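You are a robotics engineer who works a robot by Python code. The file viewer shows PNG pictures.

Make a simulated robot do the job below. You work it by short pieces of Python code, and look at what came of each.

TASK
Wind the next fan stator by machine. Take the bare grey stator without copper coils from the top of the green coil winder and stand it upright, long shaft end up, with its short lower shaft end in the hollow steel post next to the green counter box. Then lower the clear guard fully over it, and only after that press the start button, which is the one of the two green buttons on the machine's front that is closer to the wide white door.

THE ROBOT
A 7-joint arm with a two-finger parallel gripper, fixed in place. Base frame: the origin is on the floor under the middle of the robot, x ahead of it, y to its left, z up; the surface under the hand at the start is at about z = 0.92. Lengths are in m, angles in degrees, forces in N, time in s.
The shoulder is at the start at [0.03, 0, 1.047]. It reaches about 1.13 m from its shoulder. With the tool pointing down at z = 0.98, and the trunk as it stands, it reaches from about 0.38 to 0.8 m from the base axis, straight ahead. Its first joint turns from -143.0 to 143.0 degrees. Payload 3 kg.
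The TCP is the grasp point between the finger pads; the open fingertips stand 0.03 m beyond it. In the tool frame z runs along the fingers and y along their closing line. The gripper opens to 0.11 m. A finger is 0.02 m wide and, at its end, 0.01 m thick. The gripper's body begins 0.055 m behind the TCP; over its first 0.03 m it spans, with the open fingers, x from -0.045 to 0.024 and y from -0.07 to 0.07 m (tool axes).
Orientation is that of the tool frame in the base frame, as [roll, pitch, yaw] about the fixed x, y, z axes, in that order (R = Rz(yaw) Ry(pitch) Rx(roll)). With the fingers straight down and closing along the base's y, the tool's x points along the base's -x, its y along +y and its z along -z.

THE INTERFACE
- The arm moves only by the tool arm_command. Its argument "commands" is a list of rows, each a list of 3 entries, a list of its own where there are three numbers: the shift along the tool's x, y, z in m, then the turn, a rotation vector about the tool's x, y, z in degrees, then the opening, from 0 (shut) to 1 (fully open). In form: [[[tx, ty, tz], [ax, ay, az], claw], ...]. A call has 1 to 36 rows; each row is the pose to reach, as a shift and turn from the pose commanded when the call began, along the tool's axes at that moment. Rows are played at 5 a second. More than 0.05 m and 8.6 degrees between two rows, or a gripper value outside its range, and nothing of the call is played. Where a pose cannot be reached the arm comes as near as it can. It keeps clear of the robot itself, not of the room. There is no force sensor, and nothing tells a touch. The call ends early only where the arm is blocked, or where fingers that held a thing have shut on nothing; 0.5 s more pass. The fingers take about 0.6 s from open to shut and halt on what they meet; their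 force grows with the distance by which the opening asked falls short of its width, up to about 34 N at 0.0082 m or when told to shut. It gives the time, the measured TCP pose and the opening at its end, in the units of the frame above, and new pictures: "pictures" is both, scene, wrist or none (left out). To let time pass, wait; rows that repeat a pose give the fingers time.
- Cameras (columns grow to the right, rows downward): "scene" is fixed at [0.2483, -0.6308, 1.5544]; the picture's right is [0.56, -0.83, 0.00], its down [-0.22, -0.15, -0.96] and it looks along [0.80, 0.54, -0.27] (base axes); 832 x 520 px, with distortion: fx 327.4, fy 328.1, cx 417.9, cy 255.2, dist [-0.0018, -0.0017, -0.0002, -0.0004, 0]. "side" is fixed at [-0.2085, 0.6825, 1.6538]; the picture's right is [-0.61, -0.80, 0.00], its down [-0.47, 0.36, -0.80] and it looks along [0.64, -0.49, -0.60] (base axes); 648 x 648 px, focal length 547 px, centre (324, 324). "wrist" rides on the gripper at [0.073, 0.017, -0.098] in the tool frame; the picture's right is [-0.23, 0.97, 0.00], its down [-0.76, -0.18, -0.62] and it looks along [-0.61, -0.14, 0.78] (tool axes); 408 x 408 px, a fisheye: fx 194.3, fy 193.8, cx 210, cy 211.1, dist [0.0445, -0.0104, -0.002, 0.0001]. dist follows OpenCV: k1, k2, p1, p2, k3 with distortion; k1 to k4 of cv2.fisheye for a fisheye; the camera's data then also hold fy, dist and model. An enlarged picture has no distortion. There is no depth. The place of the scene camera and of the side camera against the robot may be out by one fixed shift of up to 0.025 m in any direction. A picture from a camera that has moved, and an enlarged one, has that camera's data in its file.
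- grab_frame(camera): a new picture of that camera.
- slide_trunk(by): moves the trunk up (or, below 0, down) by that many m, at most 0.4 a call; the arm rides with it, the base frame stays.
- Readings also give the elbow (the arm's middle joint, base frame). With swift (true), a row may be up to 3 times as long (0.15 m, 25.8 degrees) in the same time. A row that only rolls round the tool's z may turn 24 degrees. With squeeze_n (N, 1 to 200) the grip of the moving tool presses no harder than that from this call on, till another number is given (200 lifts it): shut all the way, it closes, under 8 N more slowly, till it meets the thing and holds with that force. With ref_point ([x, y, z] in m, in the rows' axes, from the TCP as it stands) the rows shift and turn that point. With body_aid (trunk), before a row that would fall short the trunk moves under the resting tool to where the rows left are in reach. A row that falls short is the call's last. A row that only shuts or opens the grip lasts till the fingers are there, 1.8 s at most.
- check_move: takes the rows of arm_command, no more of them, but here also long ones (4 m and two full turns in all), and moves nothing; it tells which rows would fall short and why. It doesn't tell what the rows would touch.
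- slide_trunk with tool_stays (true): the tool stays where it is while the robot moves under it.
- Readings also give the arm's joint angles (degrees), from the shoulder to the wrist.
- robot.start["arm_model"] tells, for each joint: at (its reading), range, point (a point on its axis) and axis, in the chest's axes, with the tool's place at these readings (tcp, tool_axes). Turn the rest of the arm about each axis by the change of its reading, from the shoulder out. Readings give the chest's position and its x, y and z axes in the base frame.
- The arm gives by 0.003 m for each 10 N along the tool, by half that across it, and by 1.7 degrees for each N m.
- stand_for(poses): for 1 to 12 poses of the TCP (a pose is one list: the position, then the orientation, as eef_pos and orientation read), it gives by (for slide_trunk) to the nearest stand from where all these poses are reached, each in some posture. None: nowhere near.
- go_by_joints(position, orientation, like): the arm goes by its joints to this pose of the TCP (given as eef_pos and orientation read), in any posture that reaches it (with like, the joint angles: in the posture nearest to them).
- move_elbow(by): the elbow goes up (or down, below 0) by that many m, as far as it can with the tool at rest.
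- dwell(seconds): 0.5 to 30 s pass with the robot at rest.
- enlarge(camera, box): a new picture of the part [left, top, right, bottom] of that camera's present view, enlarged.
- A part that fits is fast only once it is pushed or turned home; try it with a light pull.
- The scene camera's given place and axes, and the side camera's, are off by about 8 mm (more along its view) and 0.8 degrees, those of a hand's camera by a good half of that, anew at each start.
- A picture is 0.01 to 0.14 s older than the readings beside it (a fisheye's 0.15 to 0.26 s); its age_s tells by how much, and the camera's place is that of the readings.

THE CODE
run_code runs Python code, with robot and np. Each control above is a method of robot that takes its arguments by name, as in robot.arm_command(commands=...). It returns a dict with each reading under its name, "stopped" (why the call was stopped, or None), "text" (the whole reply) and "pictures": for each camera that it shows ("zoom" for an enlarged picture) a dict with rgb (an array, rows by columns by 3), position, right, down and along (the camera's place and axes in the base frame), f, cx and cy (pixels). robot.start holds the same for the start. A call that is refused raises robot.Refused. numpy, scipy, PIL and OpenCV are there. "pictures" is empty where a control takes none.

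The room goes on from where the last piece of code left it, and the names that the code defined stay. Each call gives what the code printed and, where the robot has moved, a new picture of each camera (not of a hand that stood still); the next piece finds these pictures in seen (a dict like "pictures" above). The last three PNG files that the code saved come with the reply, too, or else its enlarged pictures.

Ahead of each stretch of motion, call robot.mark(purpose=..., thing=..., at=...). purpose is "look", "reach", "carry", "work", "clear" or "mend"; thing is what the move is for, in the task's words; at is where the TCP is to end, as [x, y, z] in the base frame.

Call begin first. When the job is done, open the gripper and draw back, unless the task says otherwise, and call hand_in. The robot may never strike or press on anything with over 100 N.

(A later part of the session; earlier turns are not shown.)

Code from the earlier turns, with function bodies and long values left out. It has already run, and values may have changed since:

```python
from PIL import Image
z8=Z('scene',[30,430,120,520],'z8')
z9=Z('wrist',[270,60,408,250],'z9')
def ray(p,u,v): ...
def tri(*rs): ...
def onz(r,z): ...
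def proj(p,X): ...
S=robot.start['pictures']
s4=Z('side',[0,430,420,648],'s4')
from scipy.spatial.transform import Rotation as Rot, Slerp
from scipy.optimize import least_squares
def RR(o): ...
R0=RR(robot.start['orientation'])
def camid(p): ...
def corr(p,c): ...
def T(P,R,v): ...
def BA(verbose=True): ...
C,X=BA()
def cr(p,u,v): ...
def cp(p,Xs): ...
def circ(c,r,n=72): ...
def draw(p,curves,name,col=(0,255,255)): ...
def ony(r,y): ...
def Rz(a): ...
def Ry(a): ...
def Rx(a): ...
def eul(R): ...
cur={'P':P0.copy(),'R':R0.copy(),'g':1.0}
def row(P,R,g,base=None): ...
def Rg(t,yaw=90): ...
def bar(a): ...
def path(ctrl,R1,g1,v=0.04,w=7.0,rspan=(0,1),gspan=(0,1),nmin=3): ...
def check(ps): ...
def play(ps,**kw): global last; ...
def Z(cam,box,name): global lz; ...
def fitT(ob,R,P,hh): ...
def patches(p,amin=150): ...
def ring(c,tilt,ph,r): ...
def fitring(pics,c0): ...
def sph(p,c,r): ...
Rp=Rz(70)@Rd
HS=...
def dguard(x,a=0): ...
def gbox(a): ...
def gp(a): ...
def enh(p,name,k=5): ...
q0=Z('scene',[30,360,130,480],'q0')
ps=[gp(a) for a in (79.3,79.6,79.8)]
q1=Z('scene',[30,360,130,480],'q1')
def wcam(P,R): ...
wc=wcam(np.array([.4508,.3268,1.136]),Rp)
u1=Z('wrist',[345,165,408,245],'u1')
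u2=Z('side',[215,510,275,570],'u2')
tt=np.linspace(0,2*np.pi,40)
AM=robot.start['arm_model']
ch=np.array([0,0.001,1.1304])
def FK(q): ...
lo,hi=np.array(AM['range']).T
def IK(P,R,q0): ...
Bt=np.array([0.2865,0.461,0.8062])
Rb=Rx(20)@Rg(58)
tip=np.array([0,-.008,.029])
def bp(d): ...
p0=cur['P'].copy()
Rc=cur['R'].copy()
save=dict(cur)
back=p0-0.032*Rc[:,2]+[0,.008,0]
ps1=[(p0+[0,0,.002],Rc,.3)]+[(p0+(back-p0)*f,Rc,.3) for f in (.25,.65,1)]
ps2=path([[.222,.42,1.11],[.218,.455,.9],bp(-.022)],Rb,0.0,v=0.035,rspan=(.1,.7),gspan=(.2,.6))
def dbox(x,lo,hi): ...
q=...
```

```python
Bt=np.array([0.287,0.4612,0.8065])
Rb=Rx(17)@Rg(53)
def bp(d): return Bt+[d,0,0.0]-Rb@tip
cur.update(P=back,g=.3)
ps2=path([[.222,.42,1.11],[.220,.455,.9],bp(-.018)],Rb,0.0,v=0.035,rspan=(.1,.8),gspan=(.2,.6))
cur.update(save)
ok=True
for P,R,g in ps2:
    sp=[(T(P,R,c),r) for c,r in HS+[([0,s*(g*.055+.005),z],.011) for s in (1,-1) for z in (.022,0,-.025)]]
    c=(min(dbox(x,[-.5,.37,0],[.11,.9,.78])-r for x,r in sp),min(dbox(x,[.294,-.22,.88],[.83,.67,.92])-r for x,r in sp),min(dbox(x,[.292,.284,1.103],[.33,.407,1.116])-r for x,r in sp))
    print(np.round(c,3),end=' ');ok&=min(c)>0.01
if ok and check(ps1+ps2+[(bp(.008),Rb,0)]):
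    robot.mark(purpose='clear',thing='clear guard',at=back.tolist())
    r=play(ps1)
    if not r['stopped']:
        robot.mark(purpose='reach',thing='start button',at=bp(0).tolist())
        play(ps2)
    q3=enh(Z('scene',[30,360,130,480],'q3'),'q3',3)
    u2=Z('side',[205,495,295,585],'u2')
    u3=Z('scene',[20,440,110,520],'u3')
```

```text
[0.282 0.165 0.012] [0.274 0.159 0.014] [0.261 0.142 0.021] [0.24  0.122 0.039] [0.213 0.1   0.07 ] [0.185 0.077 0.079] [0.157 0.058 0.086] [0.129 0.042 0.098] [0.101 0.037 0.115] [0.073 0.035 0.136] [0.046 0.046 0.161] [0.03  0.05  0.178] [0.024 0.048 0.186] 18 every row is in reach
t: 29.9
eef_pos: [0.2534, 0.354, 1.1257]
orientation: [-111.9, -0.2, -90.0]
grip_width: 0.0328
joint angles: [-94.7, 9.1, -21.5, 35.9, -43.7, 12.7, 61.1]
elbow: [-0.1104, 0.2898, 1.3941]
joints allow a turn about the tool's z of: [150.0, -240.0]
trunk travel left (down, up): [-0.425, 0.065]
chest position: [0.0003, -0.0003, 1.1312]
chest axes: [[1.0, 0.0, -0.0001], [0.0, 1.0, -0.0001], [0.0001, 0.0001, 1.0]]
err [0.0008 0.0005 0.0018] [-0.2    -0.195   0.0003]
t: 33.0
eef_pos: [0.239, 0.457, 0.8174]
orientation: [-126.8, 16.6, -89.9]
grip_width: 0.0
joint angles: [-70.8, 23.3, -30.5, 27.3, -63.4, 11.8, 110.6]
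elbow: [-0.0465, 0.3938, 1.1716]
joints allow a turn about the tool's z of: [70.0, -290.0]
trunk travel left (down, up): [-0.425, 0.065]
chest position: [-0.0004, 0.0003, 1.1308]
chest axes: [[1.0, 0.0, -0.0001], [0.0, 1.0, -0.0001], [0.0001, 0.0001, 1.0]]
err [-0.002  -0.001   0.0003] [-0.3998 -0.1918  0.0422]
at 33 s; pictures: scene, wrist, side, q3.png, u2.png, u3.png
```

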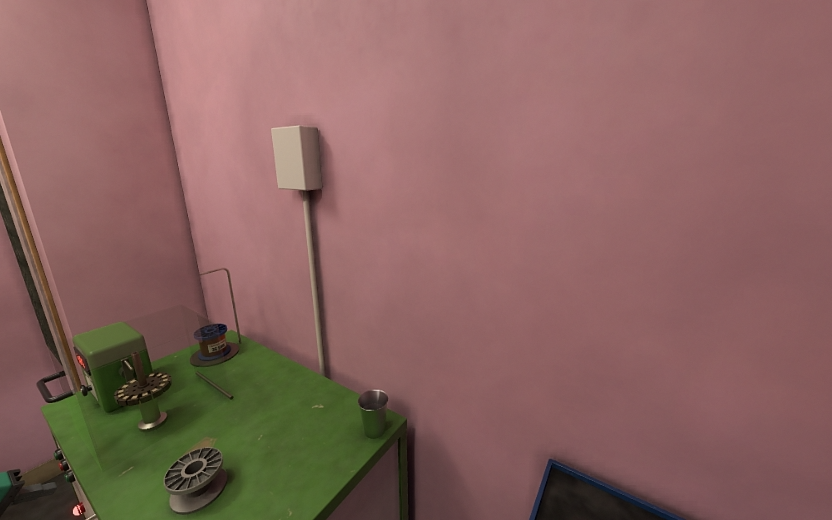

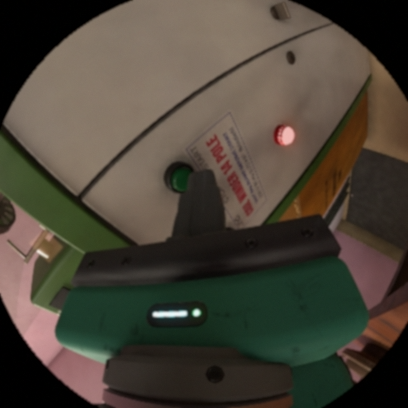

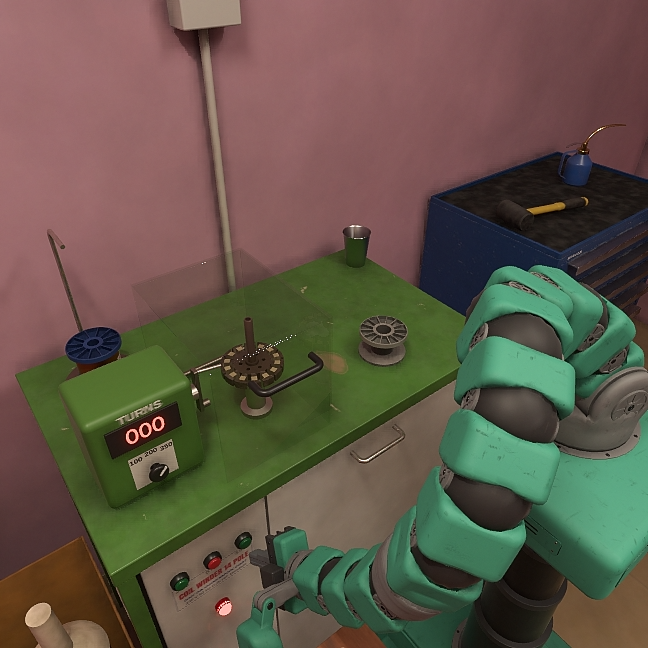

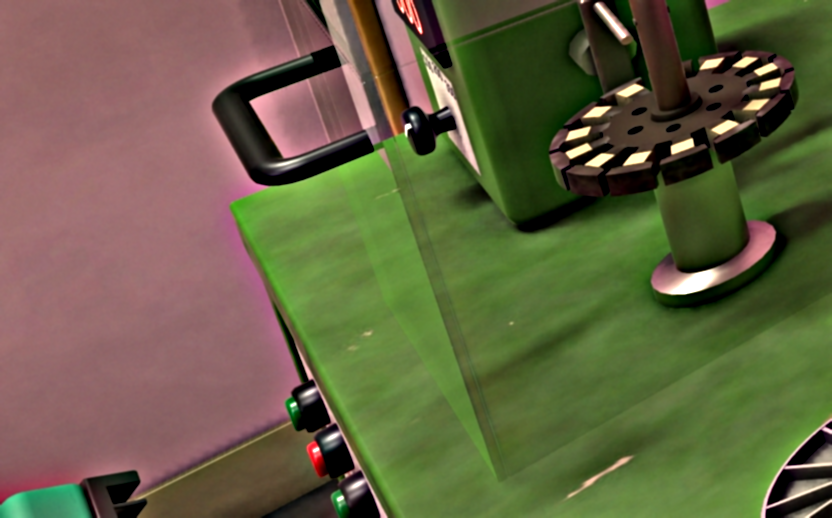

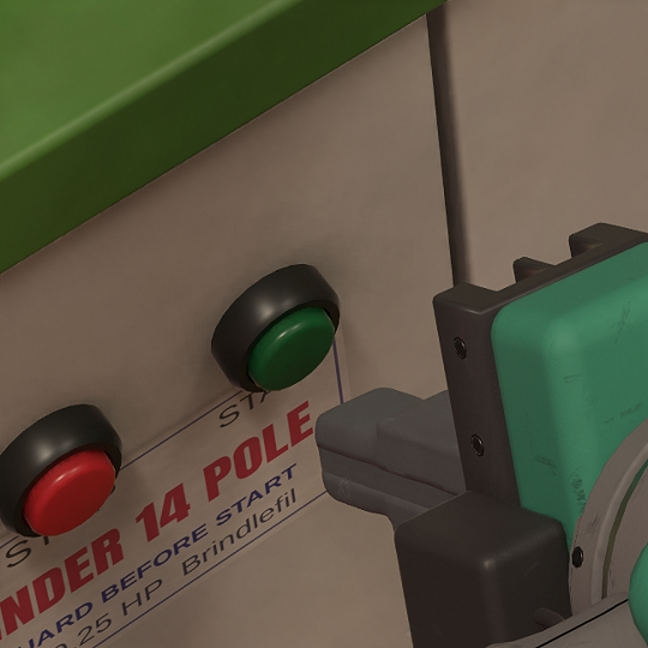

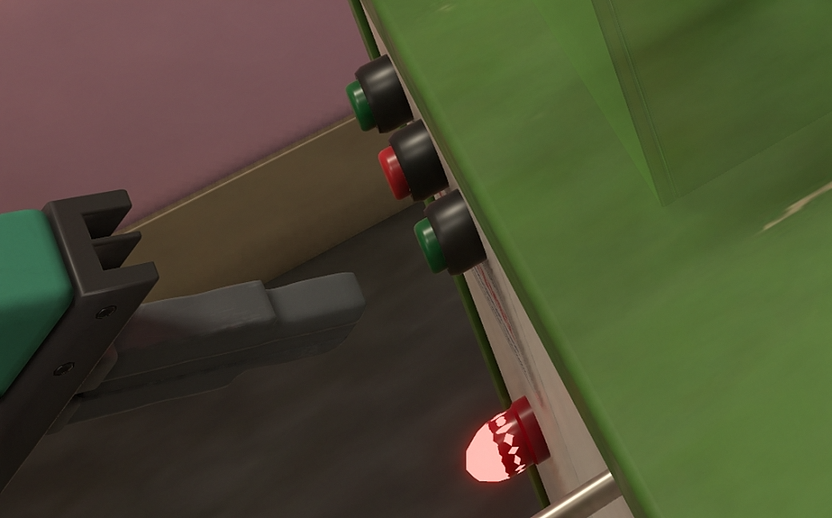

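```python
a=tri(cr(u2,347,409),cr(u3,359,290));b=tri(cr(u2,298,353),cr(u3,424,247));print(a,b,b[0]-a[0],T(cur['P'],Rb,tip))
print('bezel',ony(cr(u3,437,240),.461),'panel',ony(cr(u3,472,226),.461))
k1=Z('side',[200,310,300,410],'k1')
k2=Z('scene',[85,345,195,435],'k2')
```

```text
(array([0.2686, 0.4588, 0.8058]), [0.0006, 0.0006]) (array([0.287 , 0.461 , 0.8074]), [0.0007, 0.0007]) [0.0184 0.0022 0.0016] [0.269  0.4612 0.8065]
bezel [0.2913 0.461  0.8078] panel [0.3008 0.461  0.8057]
at 33 s; pictures: k1.png, k2.png
```

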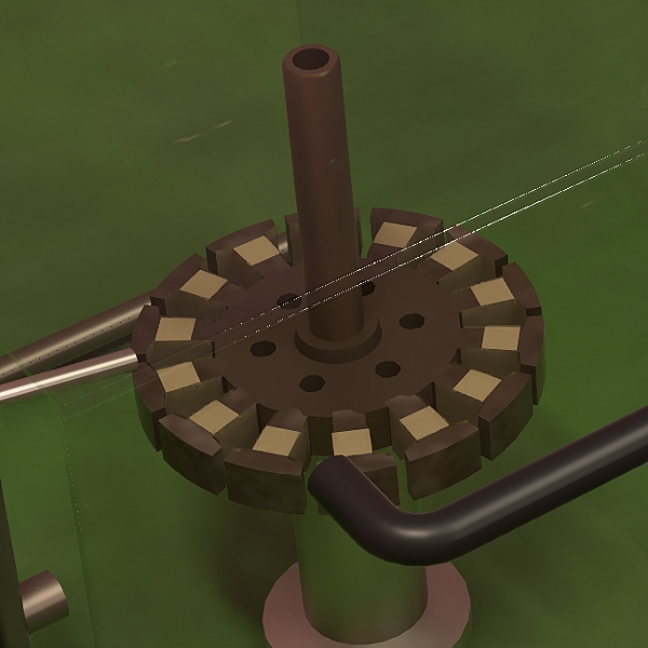

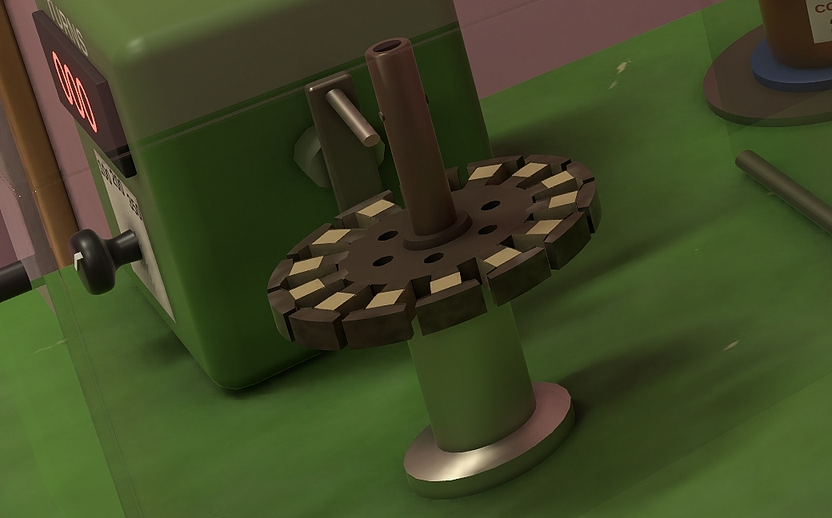

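```python
p0=cur['P'].copy();lat=np.array([0,.002,.0015])
ps=[(p0+lat*f+[d,0,0],Rb,0) for d,f in ((.006,.5),(.013,1),(.018,1),(.022,1),(.0255,1))]
robot.mark(purpose='work',thing='start button',at=ps[-1][0].tolist())
play(ps)
u2=Z('side',[205,495,295,585],'u2')
u3=Z('scene',[20,440,110,520],'u3')
u4=Z('side',[90,300,300,510],'u4')
```

```text
t: 34.2
eef_pos: [0.2599, 0.4584, 0.8195]
orientation: [-127.1, 16.7, -89.7]
grip_width: 0.0
joint angles: [-68.6, 23.2, -29.3, 27.4, -69.7, 11.8, 112.8]
elbow: [-0.022, 0.3987, 1.1732]
joints allow a turn about the tool's z of: [60.0, -290.0]
trunk travel left (down, up): [-0.425, 0.065]
chest position: [-0.001, 0.0004, 1.1315]
chest axes: [[1.0, 0.0, 0.0009], [0.0, 1.0, 0.0001], [-0.0009, -0.0001, 1.0]]
err [-0.0066 -0.0016  0.0009] [-0.3002  0.0949  0.329 ]
at 35 s; pictures: scene, wrist, side, u2.png, u3.png, u4.png
```

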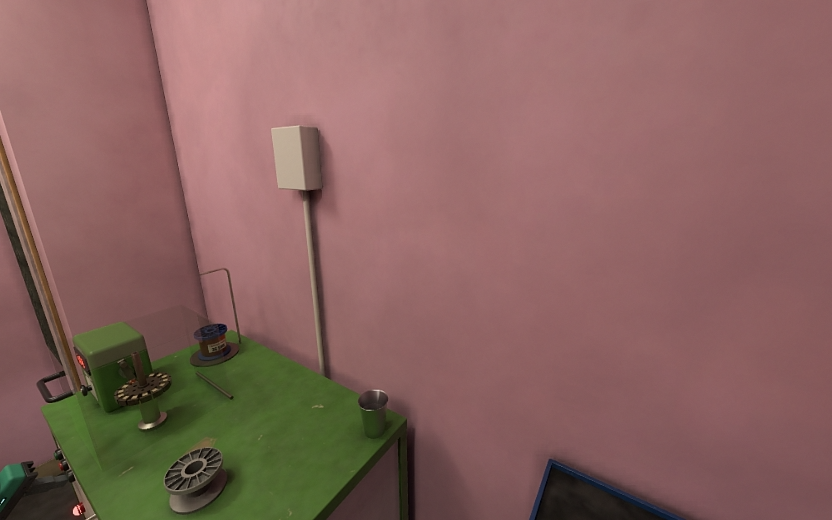

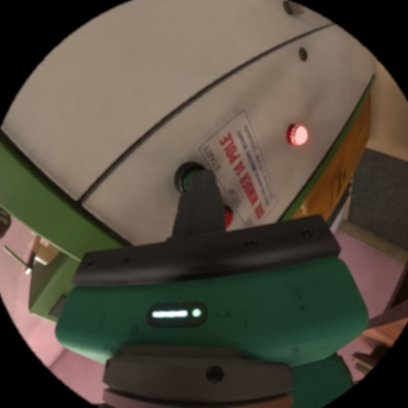

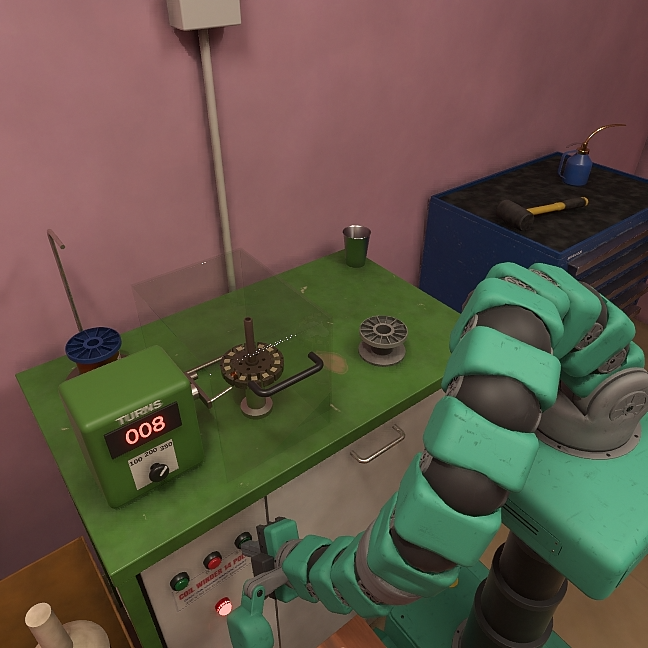

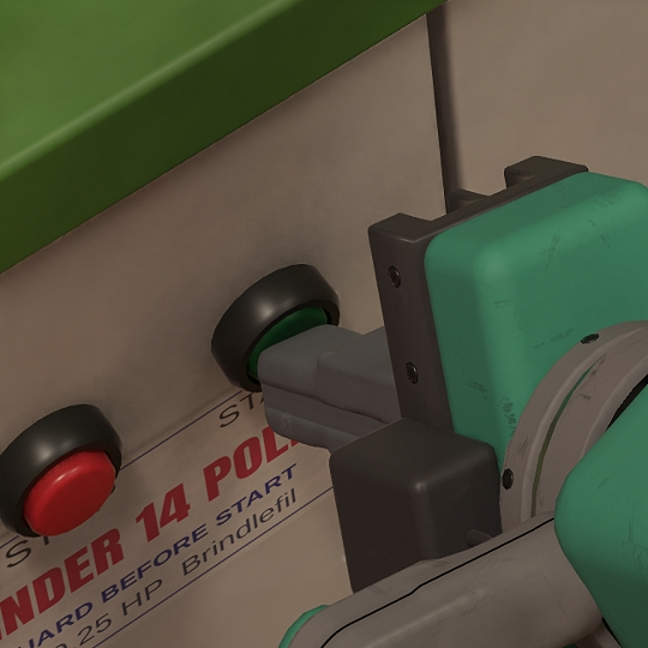

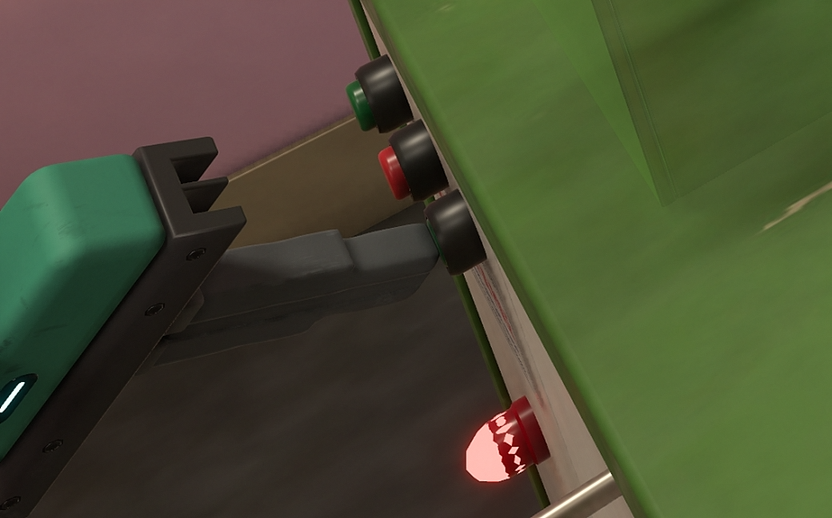

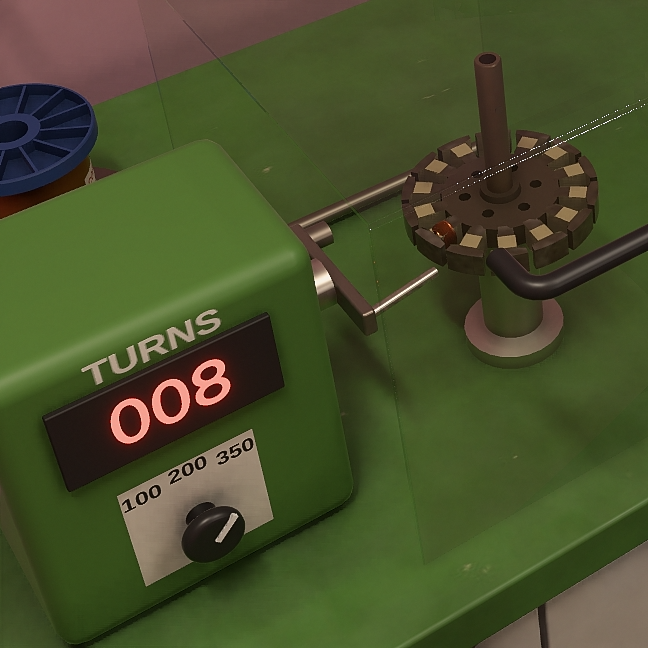

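```python
p0=cur['P'].copy();end=np.array([.17,.46,1.0])
ps=path([p0+[-.045,0,.004],[.195,.46,.91],end],Rb,1.0,v=0.035,gspan=(.5,1))
for P,R,g in ps:
    sp=[(T(P,R,c),r) for c,r in HS+[([0,s*(g*.055+.005),z],.011) for s in (1,-1) for z in (.022,0,-.025)]]
    print(np.round((min(dbox(x,[-.5,.37,0],[.11,.9,.78])-r for x,r in sp),min(dbox(x,[.294,-.22,.88],[.83,.67,.92])-r for x,r in sp)),3),end=' ')
if check(ps):
    robot.mark(purpose='clear',thing='start button',at=end.tolist())
    play(ps)
    u4=Z('side',[90,300,300,510],'u4')
```

```text
[0.037 0.033] [0.029 0.052] [0.041 0.059] [0.069 0.059] [0.099 0.062] [0.13  0.067] [0.144 0.09 ] [0.152 0.111] [0.156 0.122] 9 every row is in reach
t: 39.1
eef_pos: [0.1666, 0.4597, 1.0024]
orientation: [-126.8, 17.0, -89.9]
grip_width: 0.1099
joint angles: [-96.5, 14.1, -13.5, 31.9, -63.2, 12.9, 92.9]
elbow: [-0.0986, 0.357, 1.3564]
joints allow a turn about the tool's z of: [120.0, -270.0]
trunk travel left (down, up): [-0.425, 0.065]
chest position: [0.0007, 0.0, 1.129]
chest axes: [[1.0, 0.0, 0.0001], [0.0, 1.0, -0.0001], [-0.0001, 0.0001, 1.0]]
err [-0.0034 -0.0003  0.0024] [ 0.0002 -0.1913  0.0415]
at 39 s; pictures: scene, wrist, side, u4.png
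```

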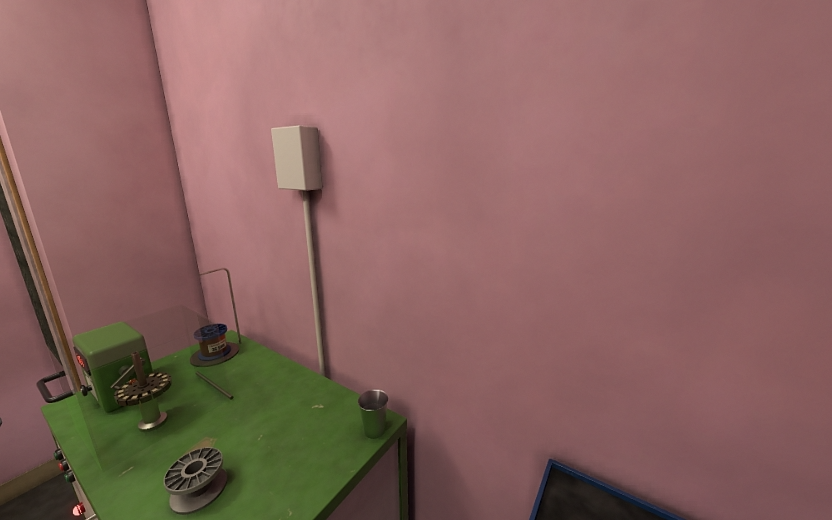

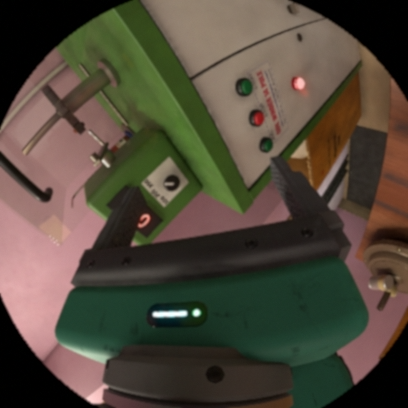

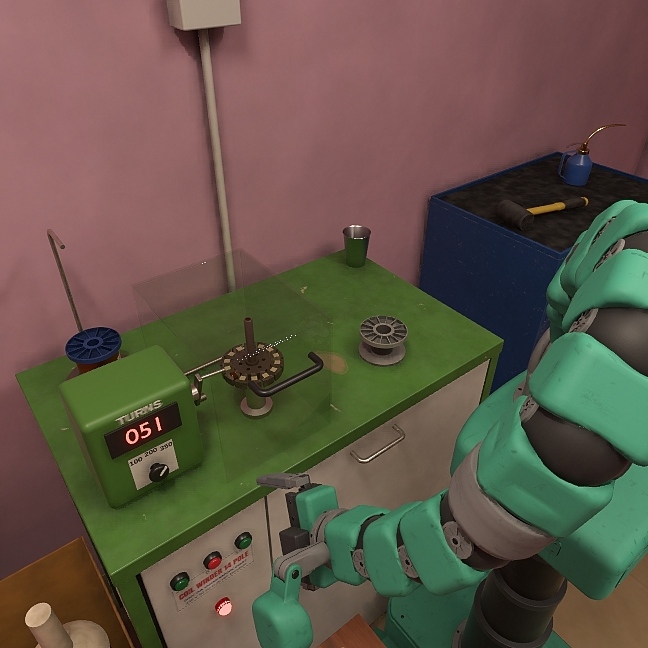

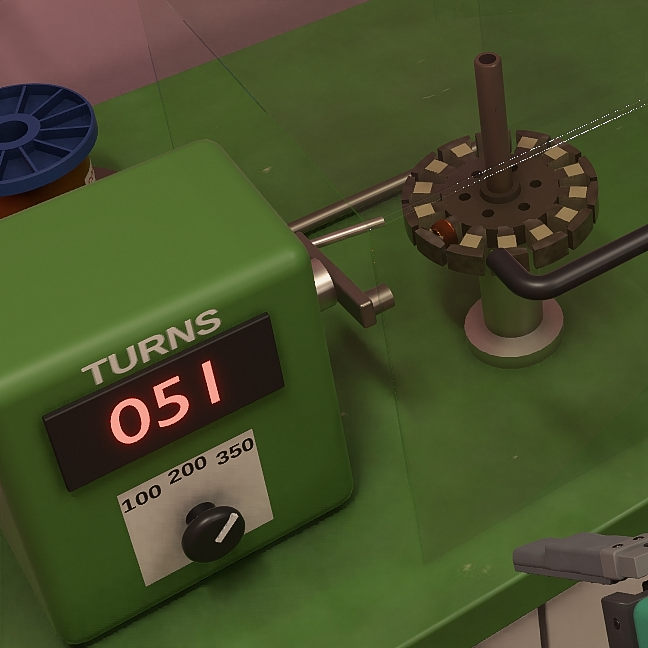

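Request:
hand_in()

```text
Handed in.
```

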